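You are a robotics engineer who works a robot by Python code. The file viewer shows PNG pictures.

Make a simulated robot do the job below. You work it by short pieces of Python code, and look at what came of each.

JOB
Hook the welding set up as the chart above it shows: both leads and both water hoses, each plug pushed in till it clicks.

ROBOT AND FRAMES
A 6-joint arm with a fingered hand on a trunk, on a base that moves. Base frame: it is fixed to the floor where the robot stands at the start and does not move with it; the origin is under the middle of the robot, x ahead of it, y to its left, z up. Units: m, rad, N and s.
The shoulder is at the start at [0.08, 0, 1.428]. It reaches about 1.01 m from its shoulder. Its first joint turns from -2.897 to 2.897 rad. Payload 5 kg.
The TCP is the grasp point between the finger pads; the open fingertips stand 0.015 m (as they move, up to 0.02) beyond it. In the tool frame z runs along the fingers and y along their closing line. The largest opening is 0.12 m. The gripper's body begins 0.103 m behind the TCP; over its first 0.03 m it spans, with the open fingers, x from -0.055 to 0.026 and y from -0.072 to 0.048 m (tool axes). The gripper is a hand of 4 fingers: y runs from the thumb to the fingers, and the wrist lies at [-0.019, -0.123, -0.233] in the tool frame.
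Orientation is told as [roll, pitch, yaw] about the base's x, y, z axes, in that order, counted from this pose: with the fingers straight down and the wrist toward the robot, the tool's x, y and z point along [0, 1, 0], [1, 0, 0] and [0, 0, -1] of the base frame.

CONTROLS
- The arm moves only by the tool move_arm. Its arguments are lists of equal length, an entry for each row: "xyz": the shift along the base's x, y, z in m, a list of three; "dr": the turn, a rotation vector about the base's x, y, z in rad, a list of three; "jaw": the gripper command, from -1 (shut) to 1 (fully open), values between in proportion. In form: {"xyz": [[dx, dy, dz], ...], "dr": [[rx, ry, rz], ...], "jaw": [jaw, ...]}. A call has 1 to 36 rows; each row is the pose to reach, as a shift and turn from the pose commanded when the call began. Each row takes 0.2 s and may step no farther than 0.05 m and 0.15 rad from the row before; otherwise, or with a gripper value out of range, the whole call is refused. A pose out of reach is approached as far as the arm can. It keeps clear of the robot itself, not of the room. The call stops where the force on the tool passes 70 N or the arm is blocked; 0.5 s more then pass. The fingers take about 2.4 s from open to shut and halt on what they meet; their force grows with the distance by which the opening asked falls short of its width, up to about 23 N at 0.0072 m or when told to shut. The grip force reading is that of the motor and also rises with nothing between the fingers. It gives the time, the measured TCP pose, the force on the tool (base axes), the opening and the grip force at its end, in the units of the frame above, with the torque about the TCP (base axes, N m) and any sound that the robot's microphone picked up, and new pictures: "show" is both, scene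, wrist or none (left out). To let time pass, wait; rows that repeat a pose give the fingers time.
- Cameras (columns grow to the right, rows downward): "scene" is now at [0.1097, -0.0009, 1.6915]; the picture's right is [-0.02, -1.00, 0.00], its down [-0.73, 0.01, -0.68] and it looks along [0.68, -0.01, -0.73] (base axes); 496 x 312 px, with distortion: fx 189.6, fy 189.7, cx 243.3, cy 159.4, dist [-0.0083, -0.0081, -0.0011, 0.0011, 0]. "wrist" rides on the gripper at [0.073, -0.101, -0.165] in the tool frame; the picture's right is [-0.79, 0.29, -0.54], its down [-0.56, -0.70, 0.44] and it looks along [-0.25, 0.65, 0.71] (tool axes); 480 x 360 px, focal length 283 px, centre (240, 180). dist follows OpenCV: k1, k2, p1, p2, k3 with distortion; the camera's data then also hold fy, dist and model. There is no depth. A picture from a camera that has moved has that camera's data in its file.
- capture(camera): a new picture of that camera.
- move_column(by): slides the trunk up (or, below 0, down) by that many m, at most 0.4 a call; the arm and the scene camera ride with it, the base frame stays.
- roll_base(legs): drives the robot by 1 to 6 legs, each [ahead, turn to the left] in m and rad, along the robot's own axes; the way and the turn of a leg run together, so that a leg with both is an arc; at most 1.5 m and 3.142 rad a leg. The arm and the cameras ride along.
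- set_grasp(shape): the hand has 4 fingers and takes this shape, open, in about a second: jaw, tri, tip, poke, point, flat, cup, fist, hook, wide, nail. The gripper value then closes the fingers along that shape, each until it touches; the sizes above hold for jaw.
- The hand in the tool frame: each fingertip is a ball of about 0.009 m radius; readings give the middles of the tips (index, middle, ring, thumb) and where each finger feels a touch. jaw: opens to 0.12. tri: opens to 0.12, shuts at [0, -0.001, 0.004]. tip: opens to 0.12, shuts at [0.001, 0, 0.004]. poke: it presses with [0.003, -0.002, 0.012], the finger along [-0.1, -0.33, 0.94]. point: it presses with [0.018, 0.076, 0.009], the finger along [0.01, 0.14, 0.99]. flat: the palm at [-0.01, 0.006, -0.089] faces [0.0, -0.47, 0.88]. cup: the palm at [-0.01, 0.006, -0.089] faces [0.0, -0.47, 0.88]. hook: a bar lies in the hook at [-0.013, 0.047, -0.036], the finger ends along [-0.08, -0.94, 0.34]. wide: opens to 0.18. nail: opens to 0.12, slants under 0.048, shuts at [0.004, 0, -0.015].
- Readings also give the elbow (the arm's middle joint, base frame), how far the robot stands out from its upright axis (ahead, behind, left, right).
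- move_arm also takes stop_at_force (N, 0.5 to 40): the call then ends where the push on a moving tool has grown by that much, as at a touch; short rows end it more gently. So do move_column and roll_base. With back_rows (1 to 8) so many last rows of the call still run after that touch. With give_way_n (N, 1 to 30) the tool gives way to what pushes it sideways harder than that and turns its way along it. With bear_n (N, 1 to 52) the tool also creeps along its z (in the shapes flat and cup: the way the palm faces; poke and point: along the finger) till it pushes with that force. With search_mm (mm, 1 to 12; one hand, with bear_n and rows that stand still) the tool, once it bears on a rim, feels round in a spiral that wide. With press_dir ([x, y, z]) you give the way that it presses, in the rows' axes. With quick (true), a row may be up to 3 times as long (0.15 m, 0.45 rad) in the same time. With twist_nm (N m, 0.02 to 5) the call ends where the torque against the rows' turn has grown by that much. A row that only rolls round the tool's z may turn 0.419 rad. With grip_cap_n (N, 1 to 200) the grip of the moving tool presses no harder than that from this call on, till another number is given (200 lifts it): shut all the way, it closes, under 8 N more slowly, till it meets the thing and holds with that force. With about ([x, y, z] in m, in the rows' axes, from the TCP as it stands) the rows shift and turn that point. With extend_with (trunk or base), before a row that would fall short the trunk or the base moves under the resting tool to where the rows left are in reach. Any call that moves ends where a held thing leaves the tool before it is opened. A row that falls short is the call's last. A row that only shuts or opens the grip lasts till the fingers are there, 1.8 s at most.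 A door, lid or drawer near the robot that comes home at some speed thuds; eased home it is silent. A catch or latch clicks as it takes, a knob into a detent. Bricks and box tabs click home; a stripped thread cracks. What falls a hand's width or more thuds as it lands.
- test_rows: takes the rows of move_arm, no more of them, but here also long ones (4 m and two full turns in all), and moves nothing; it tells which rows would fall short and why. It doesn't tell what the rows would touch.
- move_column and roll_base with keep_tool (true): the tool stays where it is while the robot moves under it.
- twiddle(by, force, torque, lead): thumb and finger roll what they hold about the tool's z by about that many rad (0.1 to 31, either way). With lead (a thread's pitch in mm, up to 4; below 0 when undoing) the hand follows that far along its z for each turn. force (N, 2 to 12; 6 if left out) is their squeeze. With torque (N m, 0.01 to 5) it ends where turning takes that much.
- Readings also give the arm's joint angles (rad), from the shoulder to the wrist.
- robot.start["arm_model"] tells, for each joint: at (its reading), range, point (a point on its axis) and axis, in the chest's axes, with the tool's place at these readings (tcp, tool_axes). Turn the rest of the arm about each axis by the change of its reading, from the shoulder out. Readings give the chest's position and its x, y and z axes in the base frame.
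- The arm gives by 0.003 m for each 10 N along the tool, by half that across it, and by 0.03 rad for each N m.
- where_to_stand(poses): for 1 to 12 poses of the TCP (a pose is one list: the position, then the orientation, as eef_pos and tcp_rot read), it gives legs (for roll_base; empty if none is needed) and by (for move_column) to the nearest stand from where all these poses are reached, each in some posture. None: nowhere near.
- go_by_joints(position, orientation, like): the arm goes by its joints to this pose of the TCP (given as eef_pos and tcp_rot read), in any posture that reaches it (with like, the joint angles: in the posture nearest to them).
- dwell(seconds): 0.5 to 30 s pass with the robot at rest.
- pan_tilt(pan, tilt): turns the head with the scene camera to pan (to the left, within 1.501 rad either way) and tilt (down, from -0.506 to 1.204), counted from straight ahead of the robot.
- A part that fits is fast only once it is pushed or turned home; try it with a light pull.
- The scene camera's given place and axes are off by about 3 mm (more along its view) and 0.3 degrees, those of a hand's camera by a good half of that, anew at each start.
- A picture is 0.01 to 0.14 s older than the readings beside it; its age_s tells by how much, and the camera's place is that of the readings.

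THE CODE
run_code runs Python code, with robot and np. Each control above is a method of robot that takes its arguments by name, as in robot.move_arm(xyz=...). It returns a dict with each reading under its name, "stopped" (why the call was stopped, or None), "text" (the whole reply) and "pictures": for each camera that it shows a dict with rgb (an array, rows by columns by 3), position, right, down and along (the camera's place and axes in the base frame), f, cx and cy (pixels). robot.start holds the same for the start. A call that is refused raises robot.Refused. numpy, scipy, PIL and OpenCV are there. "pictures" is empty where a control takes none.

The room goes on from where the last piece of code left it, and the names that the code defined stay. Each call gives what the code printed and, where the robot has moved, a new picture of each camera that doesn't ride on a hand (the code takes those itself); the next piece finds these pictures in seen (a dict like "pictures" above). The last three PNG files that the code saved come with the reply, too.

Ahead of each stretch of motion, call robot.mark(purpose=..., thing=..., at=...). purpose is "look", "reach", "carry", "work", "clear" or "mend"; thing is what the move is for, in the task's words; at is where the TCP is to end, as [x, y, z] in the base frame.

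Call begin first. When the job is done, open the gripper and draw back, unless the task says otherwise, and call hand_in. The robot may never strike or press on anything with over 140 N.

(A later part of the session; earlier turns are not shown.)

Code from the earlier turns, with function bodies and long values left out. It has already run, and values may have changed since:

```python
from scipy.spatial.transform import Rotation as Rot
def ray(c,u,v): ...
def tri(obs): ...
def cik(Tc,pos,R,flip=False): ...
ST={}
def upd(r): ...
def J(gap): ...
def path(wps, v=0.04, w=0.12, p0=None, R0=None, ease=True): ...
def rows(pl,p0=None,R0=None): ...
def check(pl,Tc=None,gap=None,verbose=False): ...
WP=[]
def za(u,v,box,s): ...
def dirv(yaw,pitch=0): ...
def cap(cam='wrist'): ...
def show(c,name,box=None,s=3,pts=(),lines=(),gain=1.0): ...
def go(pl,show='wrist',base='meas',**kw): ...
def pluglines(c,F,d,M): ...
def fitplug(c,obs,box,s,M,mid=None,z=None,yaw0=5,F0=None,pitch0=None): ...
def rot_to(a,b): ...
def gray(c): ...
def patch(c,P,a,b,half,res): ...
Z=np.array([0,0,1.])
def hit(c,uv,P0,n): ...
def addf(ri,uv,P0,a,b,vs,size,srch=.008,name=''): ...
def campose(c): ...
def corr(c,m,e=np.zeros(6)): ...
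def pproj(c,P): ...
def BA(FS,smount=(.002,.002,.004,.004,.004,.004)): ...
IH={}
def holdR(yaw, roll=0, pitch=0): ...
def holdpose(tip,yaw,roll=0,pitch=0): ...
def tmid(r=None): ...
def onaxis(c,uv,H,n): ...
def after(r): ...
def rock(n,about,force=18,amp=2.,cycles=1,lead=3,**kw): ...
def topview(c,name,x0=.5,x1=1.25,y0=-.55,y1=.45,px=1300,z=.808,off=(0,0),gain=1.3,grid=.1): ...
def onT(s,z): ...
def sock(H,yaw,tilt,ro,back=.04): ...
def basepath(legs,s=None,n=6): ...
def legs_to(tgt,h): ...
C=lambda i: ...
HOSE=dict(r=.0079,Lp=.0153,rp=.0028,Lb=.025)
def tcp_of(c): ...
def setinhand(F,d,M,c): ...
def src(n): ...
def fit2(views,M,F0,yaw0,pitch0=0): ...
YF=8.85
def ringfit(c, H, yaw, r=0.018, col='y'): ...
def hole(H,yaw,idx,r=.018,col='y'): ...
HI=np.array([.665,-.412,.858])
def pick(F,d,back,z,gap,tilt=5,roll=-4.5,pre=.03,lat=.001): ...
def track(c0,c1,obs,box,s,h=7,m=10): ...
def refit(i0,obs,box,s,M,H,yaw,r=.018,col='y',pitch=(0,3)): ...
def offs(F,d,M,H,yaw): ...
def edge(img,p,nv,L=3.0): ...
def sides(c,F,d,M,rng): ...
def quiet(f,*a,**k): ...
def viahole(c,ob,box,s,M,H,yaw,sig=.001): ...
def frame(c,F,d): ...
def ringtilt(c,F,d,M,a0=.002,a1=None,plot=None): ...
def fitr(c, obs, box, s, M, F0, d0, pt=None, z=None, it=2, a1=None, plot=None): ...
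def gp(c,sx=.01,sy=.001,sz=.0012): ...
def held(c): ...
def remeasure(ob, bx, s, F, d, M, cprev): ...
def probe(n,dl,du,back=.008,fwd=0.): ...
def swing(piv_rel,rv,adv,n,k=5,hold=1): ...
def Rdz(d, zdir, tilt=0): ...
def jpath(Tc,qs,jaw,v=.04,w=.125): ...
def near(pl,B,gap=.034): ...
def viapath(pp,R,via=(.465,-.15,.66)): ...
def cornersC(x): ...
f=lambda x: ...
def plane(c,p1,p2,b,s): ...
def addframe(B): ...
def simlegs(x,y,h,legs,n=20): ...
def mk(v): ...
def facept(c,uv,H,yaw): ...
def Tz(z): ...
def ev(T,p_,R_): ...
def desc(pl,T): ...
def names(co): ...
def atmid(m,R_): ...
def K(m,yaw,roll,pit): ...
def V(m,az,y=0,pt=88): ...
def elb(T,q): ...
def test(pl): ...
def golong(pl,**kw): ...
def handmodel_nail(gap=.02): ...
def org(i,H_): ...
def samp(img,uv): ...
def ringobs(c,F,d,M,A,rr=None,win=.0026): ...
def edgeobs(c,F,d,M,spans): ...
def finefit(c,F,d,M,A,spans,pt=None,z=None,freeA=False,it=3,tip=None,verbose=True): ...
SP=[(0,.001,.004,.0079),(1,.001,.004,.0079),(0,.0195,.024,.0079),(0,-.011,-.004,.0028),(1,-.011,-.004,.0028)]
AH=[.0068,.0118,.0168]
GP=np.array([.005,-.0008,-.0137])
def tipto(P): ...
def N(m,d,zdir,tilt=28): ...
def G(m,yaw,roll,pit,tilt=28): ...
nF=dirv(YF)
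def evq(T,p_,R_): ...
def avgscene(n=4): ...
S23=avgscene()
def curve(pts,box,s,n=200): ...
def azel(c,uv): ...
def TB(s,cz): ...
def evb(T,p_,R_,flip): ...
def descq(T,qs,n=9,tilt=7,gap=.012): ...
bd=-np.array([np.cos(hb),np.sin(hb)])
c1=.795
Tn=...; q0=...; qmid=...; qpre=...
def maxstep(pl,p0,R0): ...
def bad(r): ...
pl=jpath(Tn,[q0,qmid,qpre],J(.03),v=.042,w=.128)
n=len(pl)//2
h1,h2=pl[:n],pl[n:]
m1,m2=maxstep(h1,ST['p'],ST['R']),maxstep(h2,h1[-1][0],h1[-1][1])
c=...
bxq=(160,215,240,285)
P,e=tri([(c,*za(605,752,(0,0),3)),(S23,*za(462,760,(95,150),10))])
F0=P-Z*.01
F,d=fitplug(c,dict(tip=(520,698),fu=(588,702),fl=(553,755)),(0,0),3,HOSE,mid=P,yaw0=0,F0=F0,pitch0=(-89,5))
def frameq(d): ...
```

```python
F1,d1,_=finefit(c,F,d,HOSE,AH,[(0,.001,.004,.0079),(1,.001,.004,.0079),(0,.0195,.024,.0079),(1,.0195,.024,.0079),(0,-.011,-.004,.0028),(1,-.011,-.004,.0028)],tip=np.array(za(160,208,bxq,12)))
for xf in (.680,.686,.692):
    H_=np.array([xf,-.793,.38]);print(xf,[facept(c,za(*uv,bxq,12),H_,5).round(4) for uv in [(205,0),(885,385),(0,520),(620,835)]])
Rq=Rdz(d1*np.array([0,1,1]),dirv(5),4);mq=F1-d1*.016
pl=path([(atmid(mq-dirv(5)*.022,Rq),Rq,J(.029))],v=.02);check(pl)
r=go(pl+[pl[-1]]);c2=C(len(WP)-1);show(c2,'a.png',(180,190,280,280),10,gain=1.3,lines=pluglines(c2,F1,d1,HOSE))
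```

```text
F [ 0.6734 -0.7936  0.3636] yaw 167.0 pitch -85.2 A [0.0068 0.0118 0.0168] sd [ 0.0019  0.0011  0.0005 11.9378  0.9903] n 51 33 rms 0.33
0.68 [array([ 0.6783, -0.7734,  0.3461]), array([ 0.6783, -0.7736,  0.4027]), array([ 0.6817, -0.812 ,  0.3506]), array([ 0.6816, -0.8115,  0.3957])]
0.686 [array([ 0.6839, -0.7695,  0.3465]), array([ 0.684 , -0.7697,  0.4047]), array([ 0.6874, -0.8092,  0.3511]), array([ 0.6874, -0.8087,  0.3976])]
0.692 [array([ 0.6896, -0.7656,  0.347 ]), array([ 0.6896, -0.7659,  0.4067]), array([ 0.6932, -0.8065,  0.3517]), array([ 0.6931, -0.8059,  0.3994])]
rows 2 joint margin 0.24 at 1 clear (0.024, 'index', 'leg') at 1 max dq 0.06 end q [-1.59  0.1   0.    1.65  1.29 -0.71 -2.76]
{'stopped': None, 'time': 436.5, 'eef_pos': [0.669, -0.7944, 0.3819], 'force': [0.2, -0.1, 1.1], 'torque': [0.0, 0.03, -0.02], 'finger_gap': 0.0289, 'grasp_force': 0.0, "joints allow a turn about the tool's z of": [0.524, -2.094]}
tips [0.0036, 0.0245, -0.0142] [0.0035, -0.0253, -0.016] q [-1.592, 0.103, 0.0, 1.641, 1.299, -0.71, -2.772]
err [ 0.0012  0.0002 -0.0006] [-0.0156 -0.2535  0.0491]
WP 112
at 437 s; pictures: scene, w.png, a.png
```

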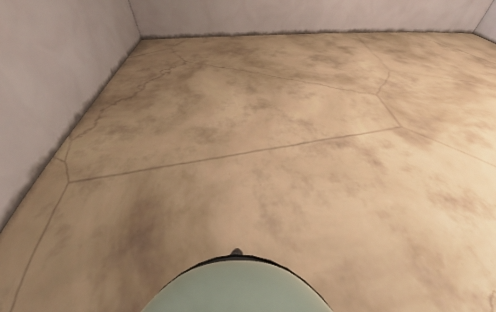

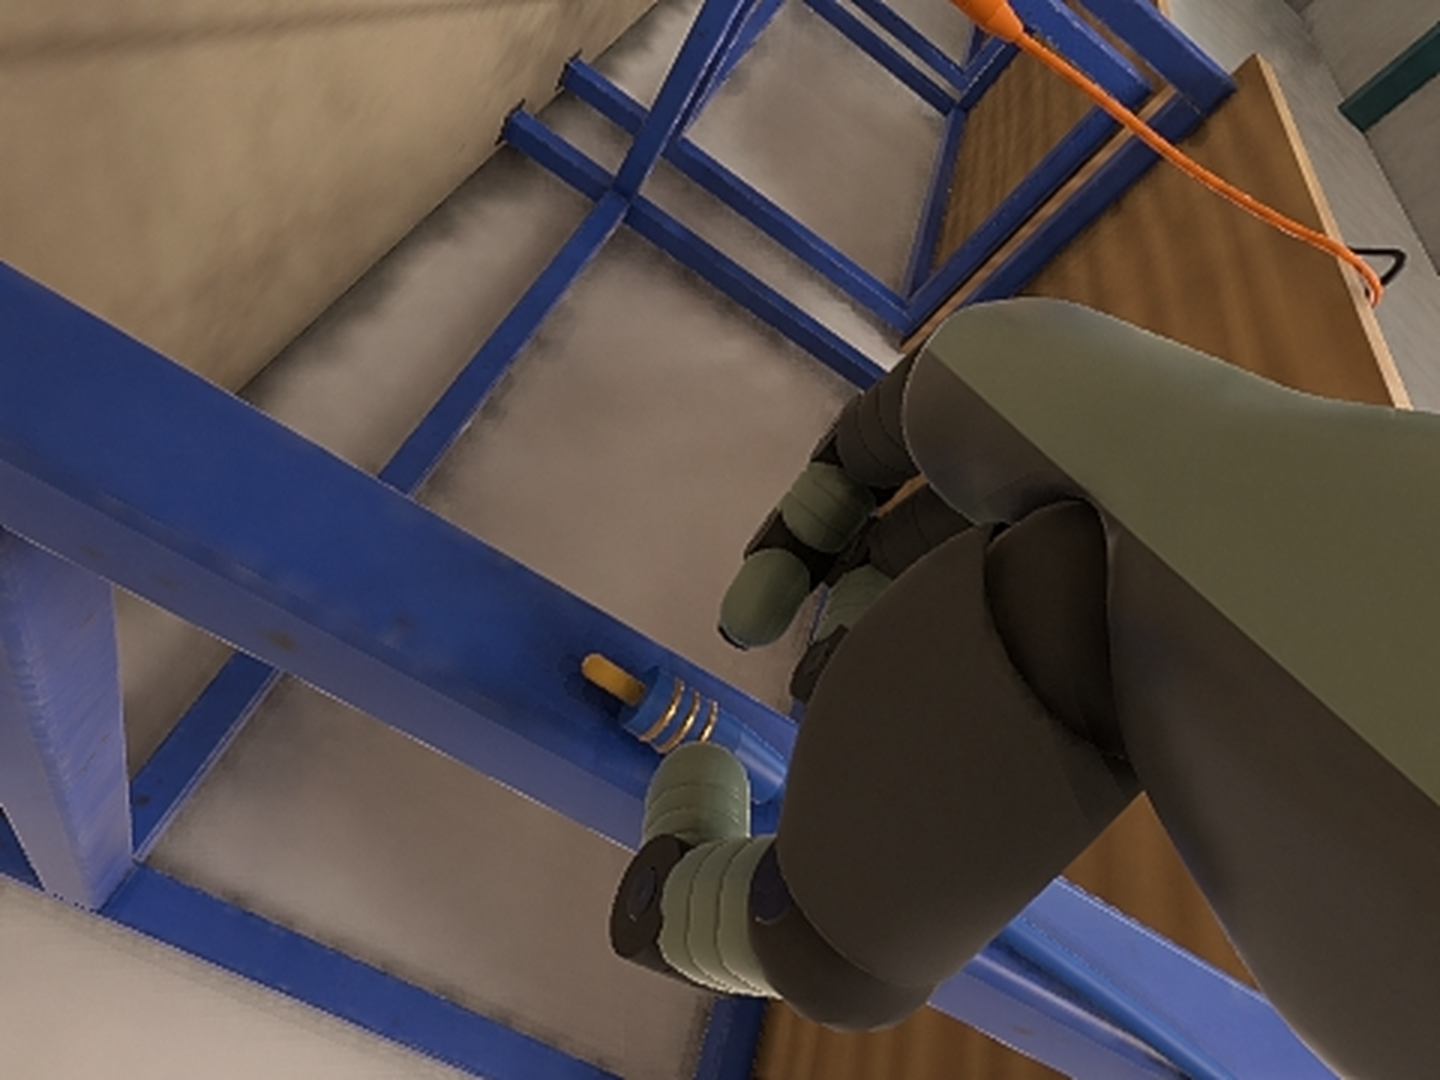

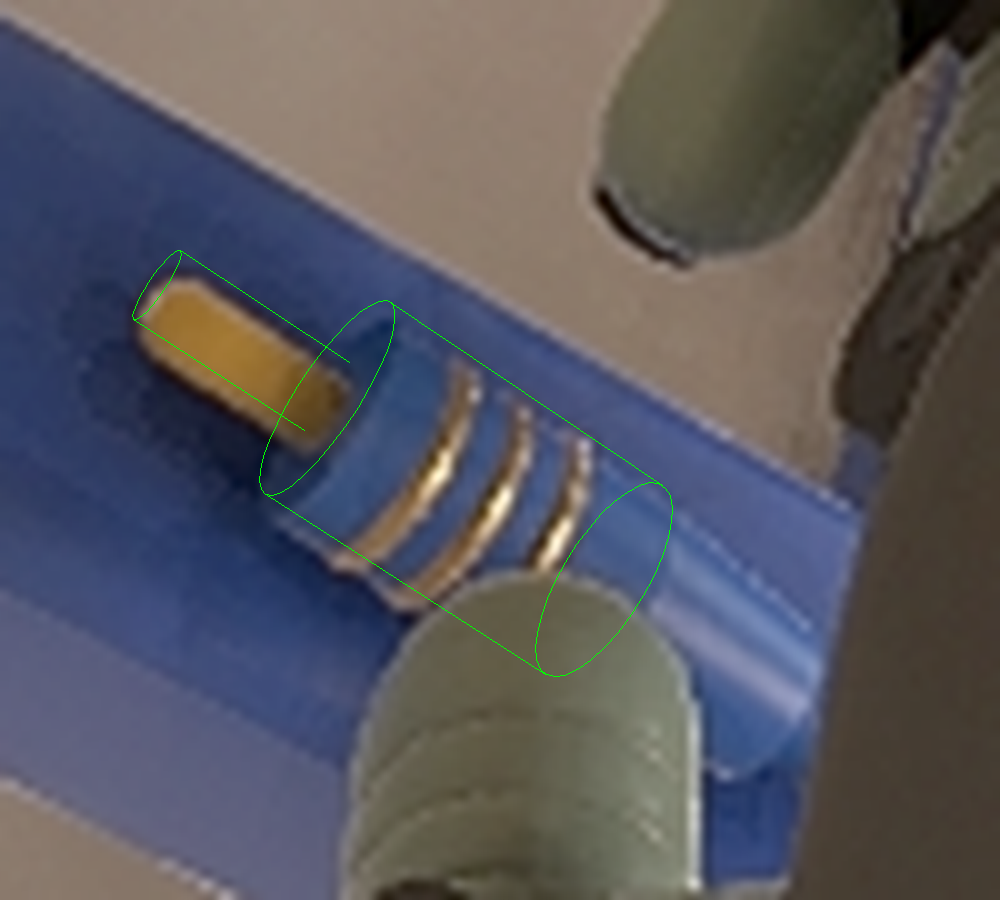

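```python
SPF=[(0,.001,.004,.0079),(1,.001,.004,.0079),(0,.0195,.024,.0079),(0,-.011,-.004,.0028),(1,-.011,-.004,.0028)]
Wx=np.diag([1/.0005,1e-3,1e-3])
Fs=np.array([.6778,-.7915,.3655]);ds=dirv(100,-87.5)
o_,dr_=ray(c2,*za(335,420,(180,190),10));Fs=o_+dr_*(.6778-o_[0])/dr_[0];print(Fs)
F2,d2,_=finefit(c2,Fs,ds,HOSE,AH,SPF,pt=(np.array([.6778,-.7915,.38]),Wx))
F3,d3,_=finefit(c,np.array([.6778,-.7908,.3655]),ds,HOSE,AH,SPF,pt=(np.array([.6778,-.7915,.38]),Wx))
Fq=(F2+F3)/2;dq=(d2+d3)*np.array([0,1,1]);dq/=np.linalg.norm(dq);Rq=Rdz(dq,dirv(5),3);mq=Fq-dq*.0165;mq[0]=.6778
pq=atmid(mq-dirv(5)*.004,Rq);pl=path([(pq,Rq,J(.025))],v=.008);check(pl)
r=go(pl+[pl[-1]],stop_at_force=4,show='none')
r=go([(ST['cp'],ST['cR'],J(.025))]*4,base='cmd',bear_n=2.5);print(r.get('touch'),r['fingertips'])
c=C(len(WP)-1);show(c,'a.png',(190,170,290,280),9,gain=1.3,lines=pluglines(c,Fq,dq,HOSE))
```

```text
[ 0.6778 -0.792   0.366 ]
F [ 0.6763 -0.7933  0.3644] yaw 155.7 pitch -84.8 A [0.0068 0.0118 0.0168] sd [ 0.0007  0.0005  0.0003 14.0828  0.9687] n 36 24 rms 0.48
F [ 0.6766 -0.7918  0.3644] yaw 160.1 pitch -86.0 A [0.0068 0.0118 0.0168] sd [ 0.0007  0.0004  0.0002 16.1576  0.92  ] n 51 28 rms 0.36
rows 4 joint margin 0.18 at 3 clear (0.003, 'index', 'leg') at 3 max dq 0.02 end q [-1.59  0.15  0.    1.57  1.35 -0.7  -2.82]
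{'stopped': None, 'time': 438.1, 'eef_pos': [0.6894, -0.7915, 0.3846], 'force': [-0.6, 0.2, 1.6], 'torque': [-0.03, -0.02, -0.01], 'finger_gap': 0.0258, 'grasp_force': 0.1, "joints allow a turn about the tool's z of": [0.349, -2.094]}
tips [0.0044, 0.0222, -0.0155] [0.0025, -0.0221, -0.0164] q [-1.595, 0.148, 0.0, 1.58, 1.333, -0.7, -2.806]
err [0.0007 0.0007 0.0004] [-0.5104  0.2486  0.0614]
{'stopped': None, 'time': 439.2, 'eef_pos': [0.6866, -0.7914, 0.3848], 'force': [-2.9, 0.1, 0.3], 'mean force': [-1.84, 0.26, 0.38], 'torque': [0.01, 0.05, 0.04], 'finger_gap': 0.0252, 'grasp_force': 0.1, 'touch': [[0.0083, 0.0157, -0.0055], None, None, None], "joints allow a turn about the tool's z of": [0.349, -2.094]}
tips [0.0044, 0.0222, -0.0155] [0.0032, -0.0237, -0.0156] q [-1.593, 0.15, 0.0, 1.578, 1.335, -0.702, -2.806]
err [-0.0021  0.0008  0.0006] [-0.5106  0.2483  0.1187]
WP 113
[[0.0083, 0.0157, -0.0055], None, None, None] [[0.0044, 0.0222, -0.0155], [-0.0115, -0.0054, -0.055], [-0.0328, -0.0081, -0.0659], [0.0032, -0.0237, -0.0156]]
at 439 s; pictures: scene, w.png, a.png
```

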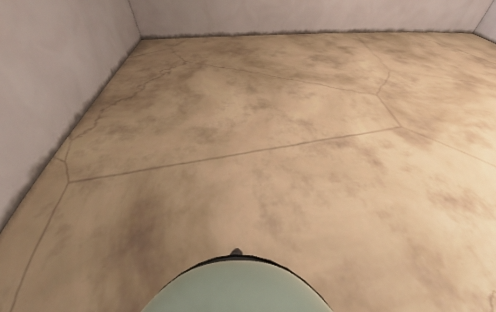

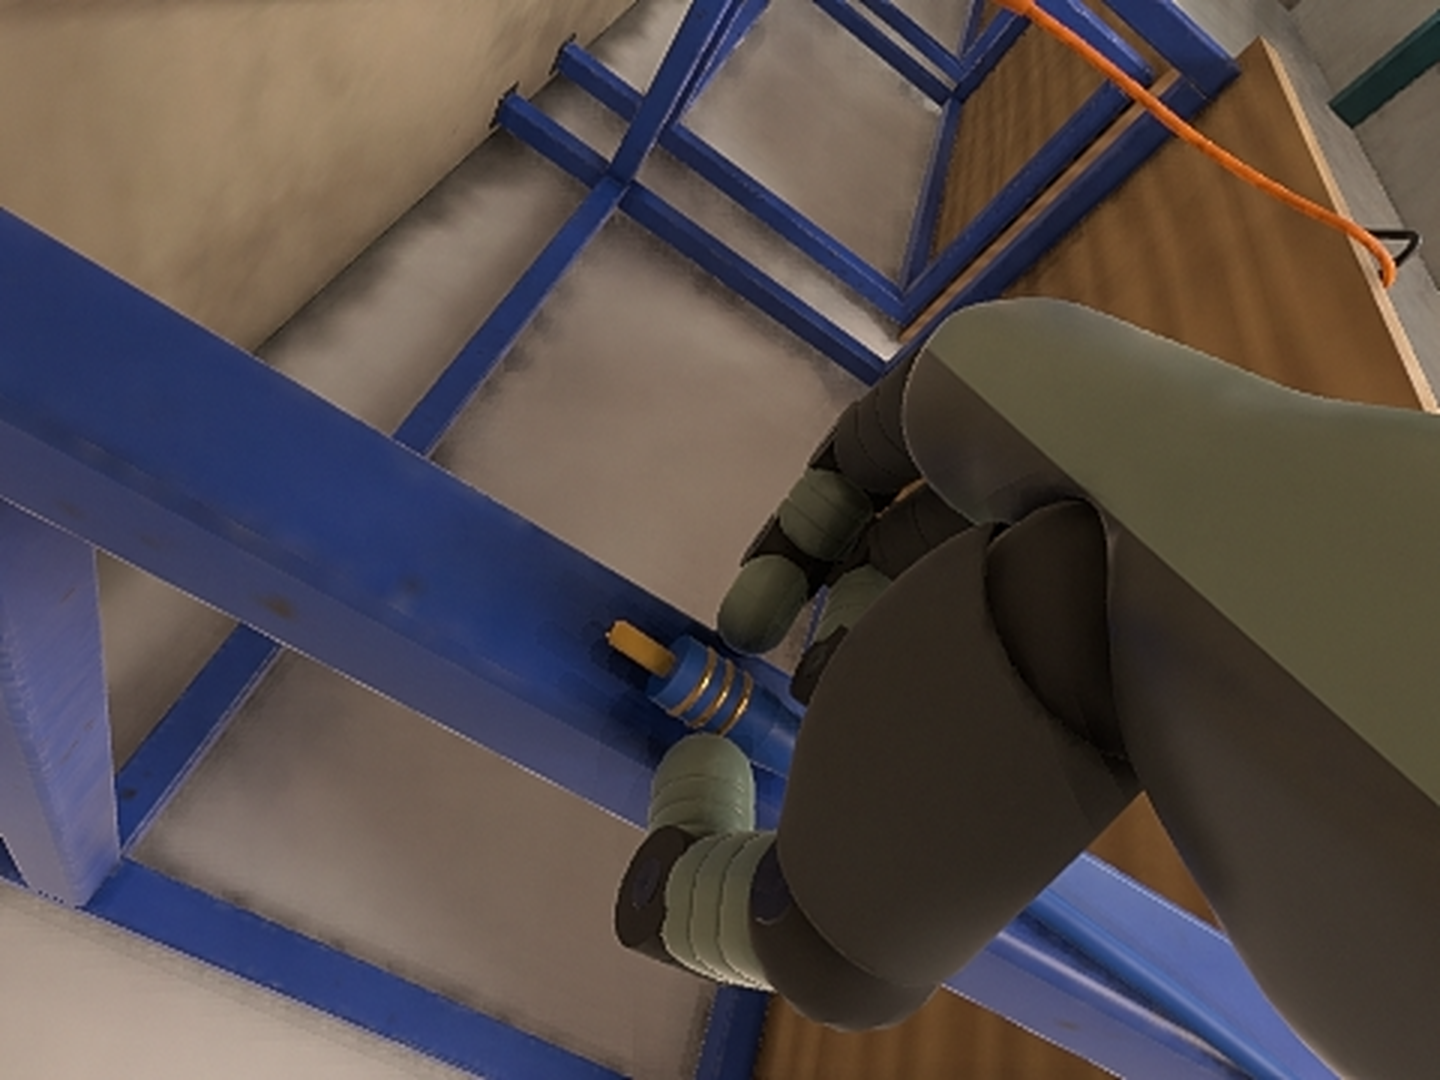

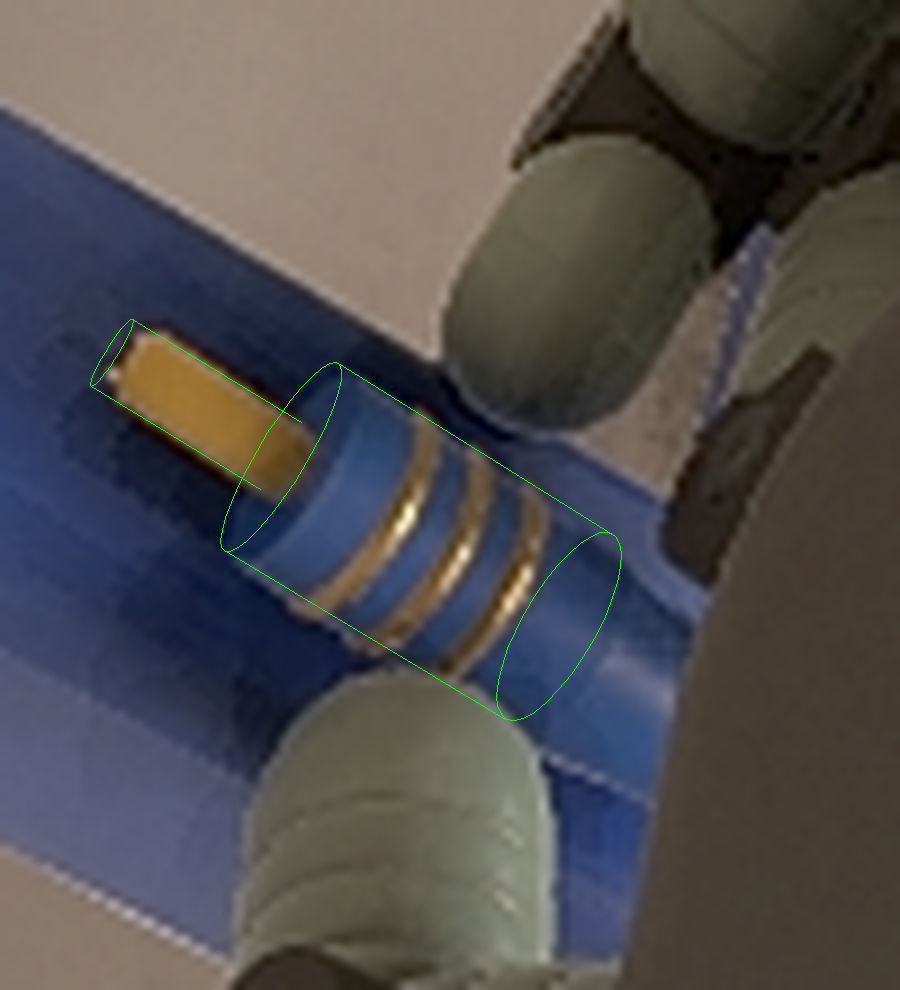

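```python
ST['cp'],ST['cR']=ST['p'].copy(),ST['R'].copy()
r=go([(ST['cp'],ST['cR'],-1)]*4,base='cmd',bear_n=3,show='none');print(r.get('touch'),r['fingertips'])
if r.get('touch') and r['touch'][0] and r['touch'][3]:
    robot.mark(purpose='carry',thing='blue hose plug to the IN socket',at=[.62,-.43,.85])
    ks=[N((.655,-.80,.385),-Z,dirv(5),4),N((.60,-.84,.42),(-.12,0,-1),dirv(2),6),N((.565,-.87,.47),(-.2,.12,-1),dirv(-4),7)]
    pl=path([k+(-1,) for k in ks],v=.018,w=.08);check(pl)
    if test(pl):
        r=go(pl);print(r.get('touch'),r['fingertips'])
        c=C(len(WP)-1);show(c,'a.png',(190,170,290,280),9,gain=1.3)
        r=robot.pan_tilt(pan=1.4,tilt=.6);after(r);show(r['pictures']['scene'],'b.png',None,3)
```

```text
{'stopped': None, 'time': 440.9, 'eef_pos': [0.6888, -0.7918, 0.3833], 'force': [-1.6, 0.2, 0.2], 'mean force': [-1.91, 0.23, 0.31], 'torque': [-0.02, 0.0, 0.02], 'finger_gap': 0.0097, 'grasp_force': 23.0, 'touch': [[0.0052, 0.0069, -0.0145], None, None, [0.0034, -0.0094, -0.0166]], "joints allow a turn about the tool's z of": [0.349, -2.094]}
tips [0.0047, 0.0125, -0.0157] [0.002, -0.0158, -0.0174] q [-1.593, 0.152, 0.0, 1.576, 1.335, -0.7, -2.808]
err [ 0.0022 -0.0004 -0.0015] [ 0.     -0.     -0.0573]
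[[0.0052, 0.0069, -0.0145], None, None, [0.0034, -0.0094, -0.0166]] [[0.0047, 0.0125, -0.0157], [-0.0114, -0.0042, -0.066], [-0.0328, -0.0062, -0.0737], [0.002, -0.0158, -0.0174]]
rows 11 joint margin 0.22 at 0 clear (0.01, 'index', 'leg') at 0 max dq 0.11 end q [-1.46 -0.02  0.    2.2   0.83 -1.04 -1.95]
every row is in reach
{'stopped': None, 'time': 443.6, 'eef_pos': [0.5805, -0.8712, 0.4718], 'force': [-0.5, -0.5, -0.7], 'torque': [0.02, 0.01, 0.02], 'finger_gap': 0.0095, 'grasp_force': 22.7, 'touch': [[0.0048, 0.0079, -0.0171], None, None, [0.0033, -0.0088, -0.0168]], "joints allow a turn about the tool's z of": [1.047, -1.745]}
tips [0.0047, 0.0125, -0.0157] [0.003, -0.0156, -0.0165] q [-1.452, -0.023, 0.0, 2.203, 0.829, -1.042, -1.943]
err [ 0.0002 -0.0002  0.0027] [ 0.3983  0.244  -0.0267]
WP 114
[[0.0048, 0.0079, -0.0171], None, None, [0.0033, -0.0088, -0.0168]] [[0.0047, 0.0125, -0.0157], [-0.011, -0.0033, -0.0694], [-0.0325, -0.005, -0.0781], [0.003, -0.0156, -0.0165]]

{'stopped': None, 'time': 445.7, 'eef_pos': [0.5808, -0.8711, 0.4719], 'force': [-0.5, 0.2, 0.1], 'torque': [-0.01, 0.0, 0.02], 'finger_gap': 0.0095, 'grasp_force': 22.9, 'touch': [[0.0056, 0.007, -0.0163], None, None, [0.0034, -0.009, -0.0168]]}
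tips [0.0047, 0.0125, -0.0157] [0.003, -0.0156, -0.0165] q [-1.454, -0.023, 0.0, 2.203, 0.829, -1.04, -1.944]
at 446 s; pictures: scene, w.png, a.png, b.png
```

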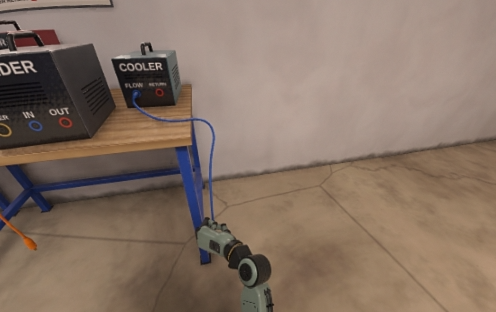

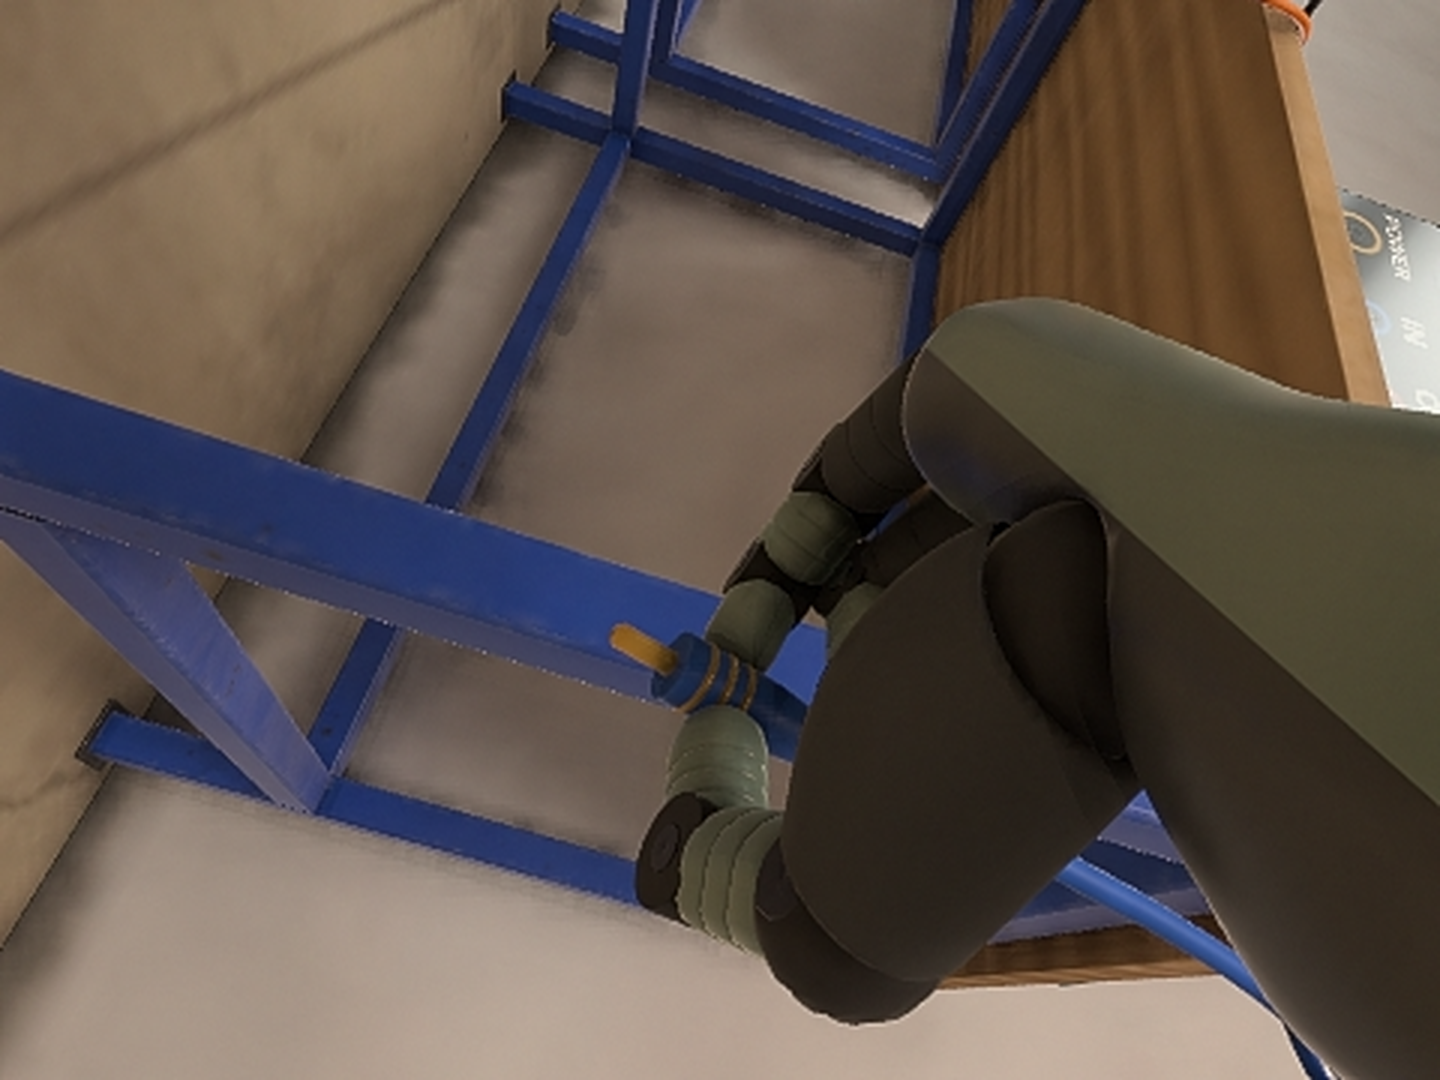

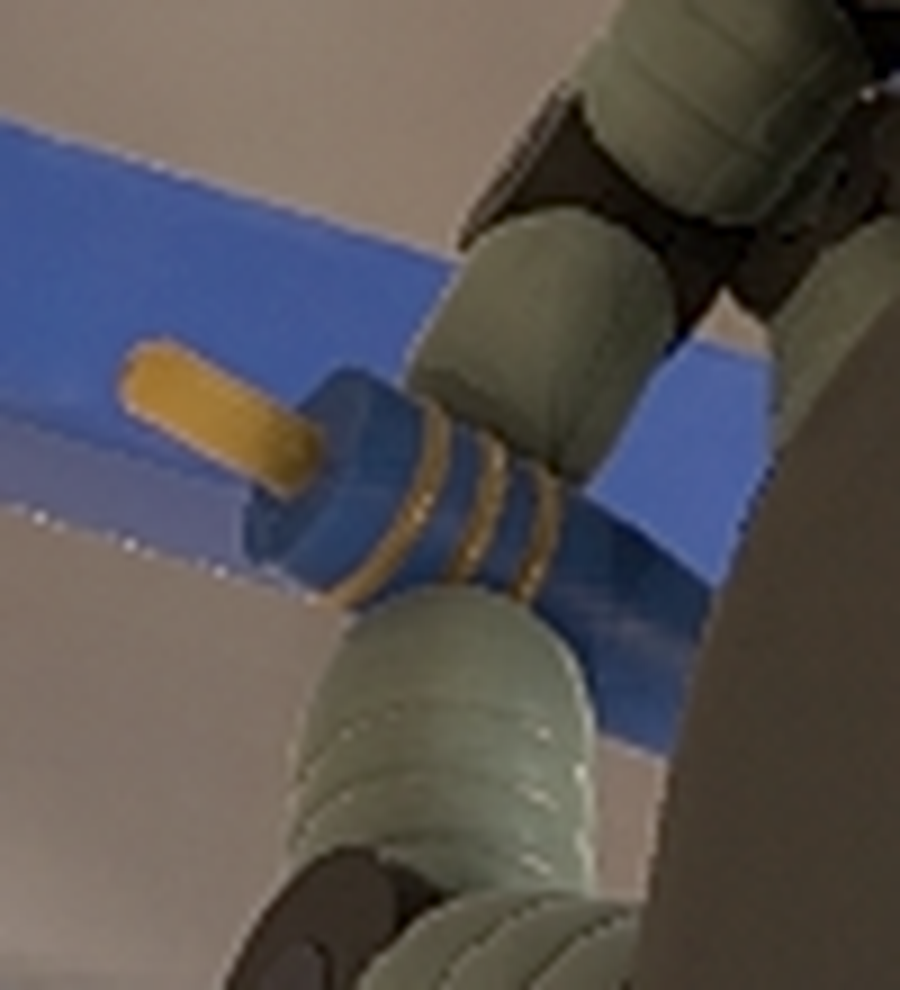

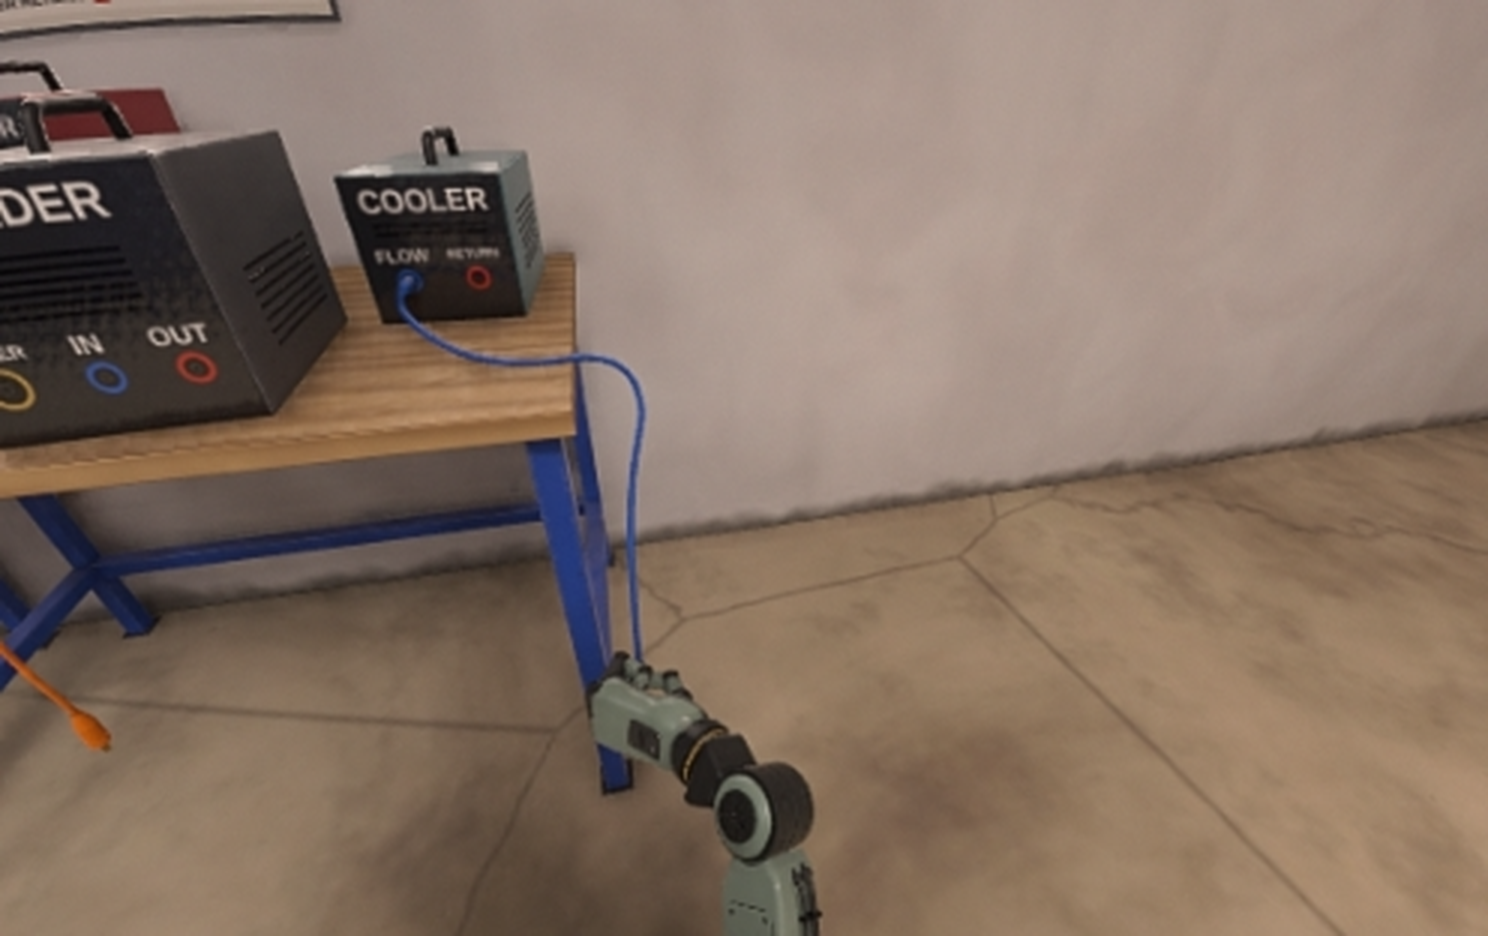

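```python
def inhand(i,ob=None,bx=(190,170),s=9,verbose=True):
    global GP
    c=C(i);p_,R_=tcp_of(c);F0,d0=p_+R_@IH['F'],R_@IH['d']
    if ob: F0,d0=fitr(c,ob,bx,s,HOSE,F0,d0,pt=gp(c),it=0)
    F,d,_=finefit(c,F0,d0,IH['M'],AH,SP,pt=gp(c),verbose=verbose);setinhand(F,d,IH['M'],c);return c,F,d
GP=np.array([.0043,-.0008,-.0166]);IH.update(F=np.array([.02,0,-.0166]),d=np.array([1.,0,0]))
c,F,d=inhand(114,dict(tip=(128,358),fu=(355,365),fl=(245,552)));show(c,'a.png',(190,170,290,280),9,gain=1.3,lines=pluglines(c,F,d,HOSE))
Ta=ST['Tc'].copy();Ta[2,3]+=.17;Tb_=Ta.copy();Tb_[2,3]+=.27
qn=np.array(ST['r']['joint angles'])
qd=cik(Ta,*N((.53,-.88,.62),dirv(165,-48),(1,0,-.8),3));print('stage 1');descq(Ta,[qn,qd],5,tilt=0)
qe=cik(Tb_,*G((.54,-.89,.88),118,-8,-12,3));print('stage 2');descq(Tb_,[qd,qe],5,tilt=0)
Tc_=Tb_.copy();Tc_[:2,3]+=bd*.58
qf=cik(Tc_,*G((.52,-.35,.87),65,-22,0,5));qg=cik(Tc_,*G((.56,-.41,.865),25,-38,5,7));qh=cik(Tc_,*G(HI-nF*.06,YF,-40,3,8));qi=cik(Tc_,*G(HI-nF*.016,YF,-40,0,10))
print('stage 3');descq(Tc_,[qe,qf,qg,qh,qi],9,tilt=5)
```

```text
F [ 0.5623 -0.869   0.4563] yaw 164.0 pitch -73.0 res [-0.1  0.1 -0.  -1.   0.4  0.3  0.   1.5 -1.3 -0.1]
F [ 0.5607 -0.8701  0.4559] yaw 173.7 pitch -69.7 A [0.0068 0.0118 0.0168] sd [0.0019 0.001  0.0003 2.8873 1.6072] n 26 29 rms 0.45
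in hand F [ 0.0222 -0.0044 -0.0157] d [ 0.9954 -0.0919 -0.026 ] tilt -1.5 skew 5.3
stage 1
  m [ 0.56 -0.87  0.64] yaw  158 pitch -70 | mg 0.36 (0.117, 'curl', 'table') w 0.35 ex 0.08 [-1.45 -0.02  2.2   0.83 -1.04 -1.94]
  m [ 0.56 -0.87  0.64] yaw  161 pitch -64 | mg 0.35 (0.121, 'curl', 'table') w 0.36 ex 0.09 [-1.44  0.01  2.21  0.81 -1.16 -1.84]
  m [ 0.55 -0.87  0.63] yaw  164 pitch -58 | mg 0.35 (0.126, 'curl', 'table') w 0.36 ex 0.09 [-1.43  0.04  2.22  0.79 -1.27 -1.74]
  m [ 0.54 -0.87  0.62] yaw  165 pitch -52 | mg 0.34 (0.132, 'curl', 'table') w 0.37 ex 0.09 [-1.41  0.07  2.23  0.78 -1.39 -1.63]
  m [ 0.53 -0.88  0.62] yaw  166 pitch -45 | mg 0.33 (0.14, 'curl', 'leg') w 0.37 ex 0.09 [-1.4   0.1   2.24  0.76 -1.5  -1.53]
stage 2
  m [ 0.53 -0.88  0.89] yaw  166 pitch -45 | mg 0.33 (0.163, 'knuck', 'table') w 0.37 ex 0.09 [-1.4   0.1   2.24  0.76 -1.5  -1.53]
  m [ 0.53 -0.88  0.88] yaw  155 pitch -34 | mg 0.33 (0.152, 'knuck', 'table') w 0.38 ex 0.09 [-1.44  0.13  2.23  0.63 -1.54 -1.26]
  m [ 0.53 -0.89  0.88] yaw  144 pitch -25 | mg 0.34 (0.142, 'knuck', 'table') w 0.38 ex 0.09 [-1.48  0.16  2.23  0.5  -1.58 -0.98]
  m [ 0.54 -0.89  0.88] yaw  132 pitch -16 | mg 0.34 (0.133, 'knuck', 'table') w 0.38 ex 0.09 [-1.51  0.19  2.23  0.36 -1.63 -0.7 ]
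  m [ 0.54 -0.89  0.88] yaw  118 pitch  -9 | mg 0.34 (0.128, 'knuck', 'table') w 0.38 ex 0.08 [-1.55  0.22  2.22  0.23 -1.67 -0.43]
stage 3
  m [ 0.52 -0.31  0.88] yaw  118 pitch -14 | mg 0.34 (0.075, 'curl', 'feed') w 0.38 ex 0.08 [-1.55  0.22  2.22  0.23 -1.67 -0.43]
  m [ 0.51 -0.31  0.86] yaw  101 pitch -10 | mg 0.31 (0.086, 'knuck', 'feed') w 0.35 ex 0.08 [-1.62  0.11  2.26  0.04 -1.52 -0.14]
  m [ 0.51 -0.32  0.85] yaw   85 pitch  -6 | mg 0.29 (0.088, 'knuck', 'feed') w 0.33 ex 0.07 [-1.69  0.05  2.27 -0.18 -1.42  0.14]
  m [ 0.52 -0.34  0.86] yaw   70 pitch  -2 | mg 0.29 (0.093, 'knuck', 'feed') w 0.32 ex 0.07 [-1.75  0.02  2.27 -0.42 -1.37  0.43]
  m [ 0.53 -0.37  0.88] yaw   55 pitch   3 | mg 0.33 (0.099, 'knuck', 'feed') w 0.33 ex 0.07 [-1.81  0.03  2.24 -0.69 -1.38  0.72]
  m [ 0.54 -0.4   0.87] yaw   38 pitch   5 | mg 0.50 (0.098, 'knuck', 'feed') w 0.36 ex 0.06 [-1.87  0.09  2.07 -1.03 -1.43  1.03]
  m [ 0.56 -0.41  0.87] yaw   26 pitch   7 | mg 0.50 (0.088, 'knuck', 'feed') w 0.41 ex 0.04 [-1.9   0.17  1.85 -1.26 -1.51  1.27]
  m [ 0.59 -0.42  0.86] yaw   14 pitch   6 | mg 0.35 (0.054, 'cam', 'feed') w 0.49 ex 0.03 [-1.89  0.34  1.57 -1.37 -1.66  1.42]
  m [ 0.65 -0.41  0.86] yaw   12 pitch   4 | mg 0.36 (0.003, 'knuck', 'feed') w 0.56 ex 0.01 [-1.86  0.52  1.28 -1.36 -1.65  1.49]
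at 446 s; pictures: a.png
```

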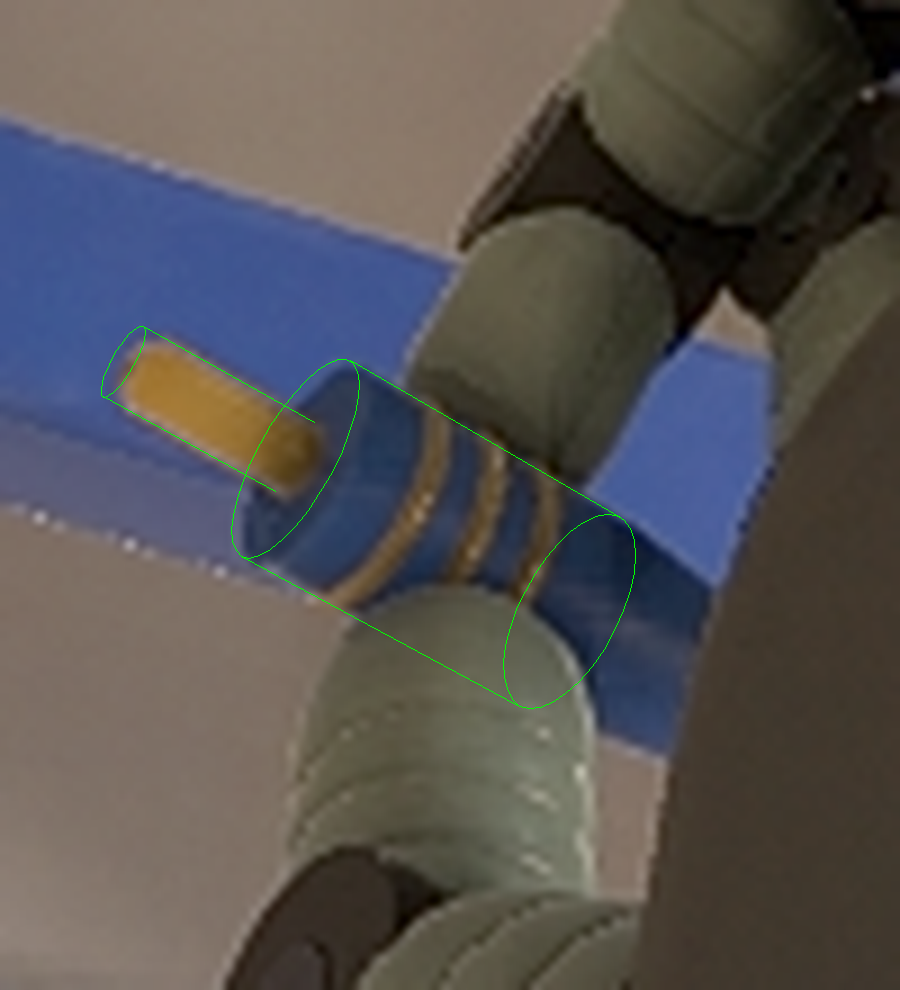

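```python
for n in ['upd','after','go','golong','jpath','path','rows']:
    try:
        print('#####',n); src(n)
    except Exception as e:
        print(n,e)
cs=cap('scene');show(cs,'s.png',s=2.5)
show(C(114),'w.png',s=2)
```

```text
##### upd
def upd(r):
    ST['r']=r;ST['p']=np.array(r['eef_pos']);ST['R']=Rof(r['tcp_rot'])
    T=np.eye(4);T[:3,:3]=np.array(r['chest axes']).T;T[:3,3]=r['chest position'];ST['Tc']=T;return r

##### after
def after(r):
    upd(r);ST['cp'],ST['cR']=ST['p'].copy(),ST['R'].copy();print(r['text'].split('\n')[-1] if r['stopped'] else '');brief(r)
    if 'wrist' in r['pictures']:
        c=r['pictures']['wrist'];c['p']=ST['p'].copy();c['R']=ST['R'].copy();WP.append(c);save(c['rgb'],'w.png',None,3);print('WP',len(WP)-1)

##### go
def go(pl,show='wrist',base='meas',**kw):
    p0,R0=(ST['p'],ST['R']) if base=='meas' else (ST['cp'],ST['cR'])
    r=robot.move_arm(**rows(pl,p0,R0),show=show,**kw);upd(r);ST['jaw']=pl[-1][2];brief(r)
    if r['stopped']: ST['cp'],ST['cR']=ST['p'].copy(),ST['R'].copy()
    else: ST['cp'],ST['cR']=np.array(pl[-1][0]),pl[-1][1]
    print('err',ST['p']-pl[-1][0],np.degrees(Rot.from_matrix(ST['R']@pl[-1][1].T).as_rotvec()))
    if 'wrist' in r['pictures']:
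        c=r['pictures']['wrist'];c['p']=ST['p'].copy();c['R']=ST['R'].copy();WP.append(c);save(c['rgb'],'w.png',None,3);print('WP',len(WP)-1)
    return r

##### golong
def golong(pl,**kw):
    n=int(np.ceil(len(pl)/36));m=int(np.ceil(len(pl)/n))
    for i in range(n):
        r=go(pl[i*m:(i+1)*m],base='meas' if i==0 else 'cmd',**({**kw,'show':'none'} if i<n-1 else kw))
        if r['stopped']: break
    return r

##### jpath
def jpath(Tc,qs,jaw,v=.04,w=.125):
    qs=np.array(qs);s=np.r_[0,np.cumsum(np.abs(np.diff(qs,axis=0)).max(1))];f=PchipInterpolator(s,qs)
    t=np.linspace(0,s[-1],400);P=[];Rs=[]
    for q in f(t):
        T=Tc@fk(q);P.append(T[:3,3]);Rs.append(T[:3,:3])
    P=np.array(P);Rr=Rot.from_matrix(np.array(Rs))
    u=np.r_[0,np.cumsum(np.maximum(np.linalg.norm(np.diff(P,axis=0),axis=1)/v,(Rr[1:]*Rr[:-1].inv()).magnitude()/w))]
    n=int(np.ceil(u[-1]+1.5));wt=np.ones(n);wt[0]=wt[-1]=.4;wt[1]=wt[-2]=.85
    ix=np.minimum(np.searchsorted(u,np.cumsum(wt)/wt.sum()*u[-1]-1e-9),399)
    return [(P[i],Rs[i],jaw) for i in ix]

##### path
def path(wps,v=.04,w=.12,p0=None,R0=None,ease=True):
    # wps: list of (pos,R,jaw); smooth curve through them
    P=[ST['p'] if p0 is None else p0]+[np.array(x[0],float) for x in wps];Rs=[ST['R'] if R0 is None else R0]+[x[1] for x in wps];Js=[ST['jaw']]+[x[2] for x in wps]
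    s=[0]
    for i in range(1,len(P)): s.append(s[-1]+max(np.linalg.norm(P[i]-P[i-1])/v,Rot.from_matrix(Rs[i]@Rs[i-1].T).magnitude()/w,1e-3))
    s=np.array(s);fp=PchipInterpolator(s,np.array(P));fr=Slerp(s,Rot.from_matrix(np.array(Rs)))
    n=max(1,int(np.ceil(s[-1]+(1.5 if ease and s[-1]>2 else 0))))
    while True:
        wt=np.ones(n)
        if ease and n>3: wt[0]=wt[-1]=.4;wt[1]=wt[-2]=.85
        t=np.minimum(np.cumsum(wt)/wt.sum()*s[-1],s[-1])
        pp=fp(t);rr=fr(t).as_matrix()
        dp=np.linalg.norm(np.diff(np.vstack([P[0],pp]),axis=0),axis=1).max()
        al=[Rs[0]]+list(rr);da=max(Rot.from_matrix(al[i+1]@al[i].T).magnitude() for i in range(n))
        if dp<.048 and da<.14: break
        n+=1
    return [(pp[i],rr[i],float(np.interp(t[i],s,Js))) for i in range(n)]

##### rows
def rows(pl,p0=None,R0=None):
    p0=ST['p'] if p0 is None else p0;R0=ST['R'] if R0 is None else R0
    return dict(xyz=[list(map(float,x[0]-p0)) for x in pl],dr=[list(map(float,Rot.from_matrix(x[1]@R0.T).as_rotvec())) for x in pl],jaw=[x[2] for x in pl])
at 446 s; pictures: s.png, w.png
```

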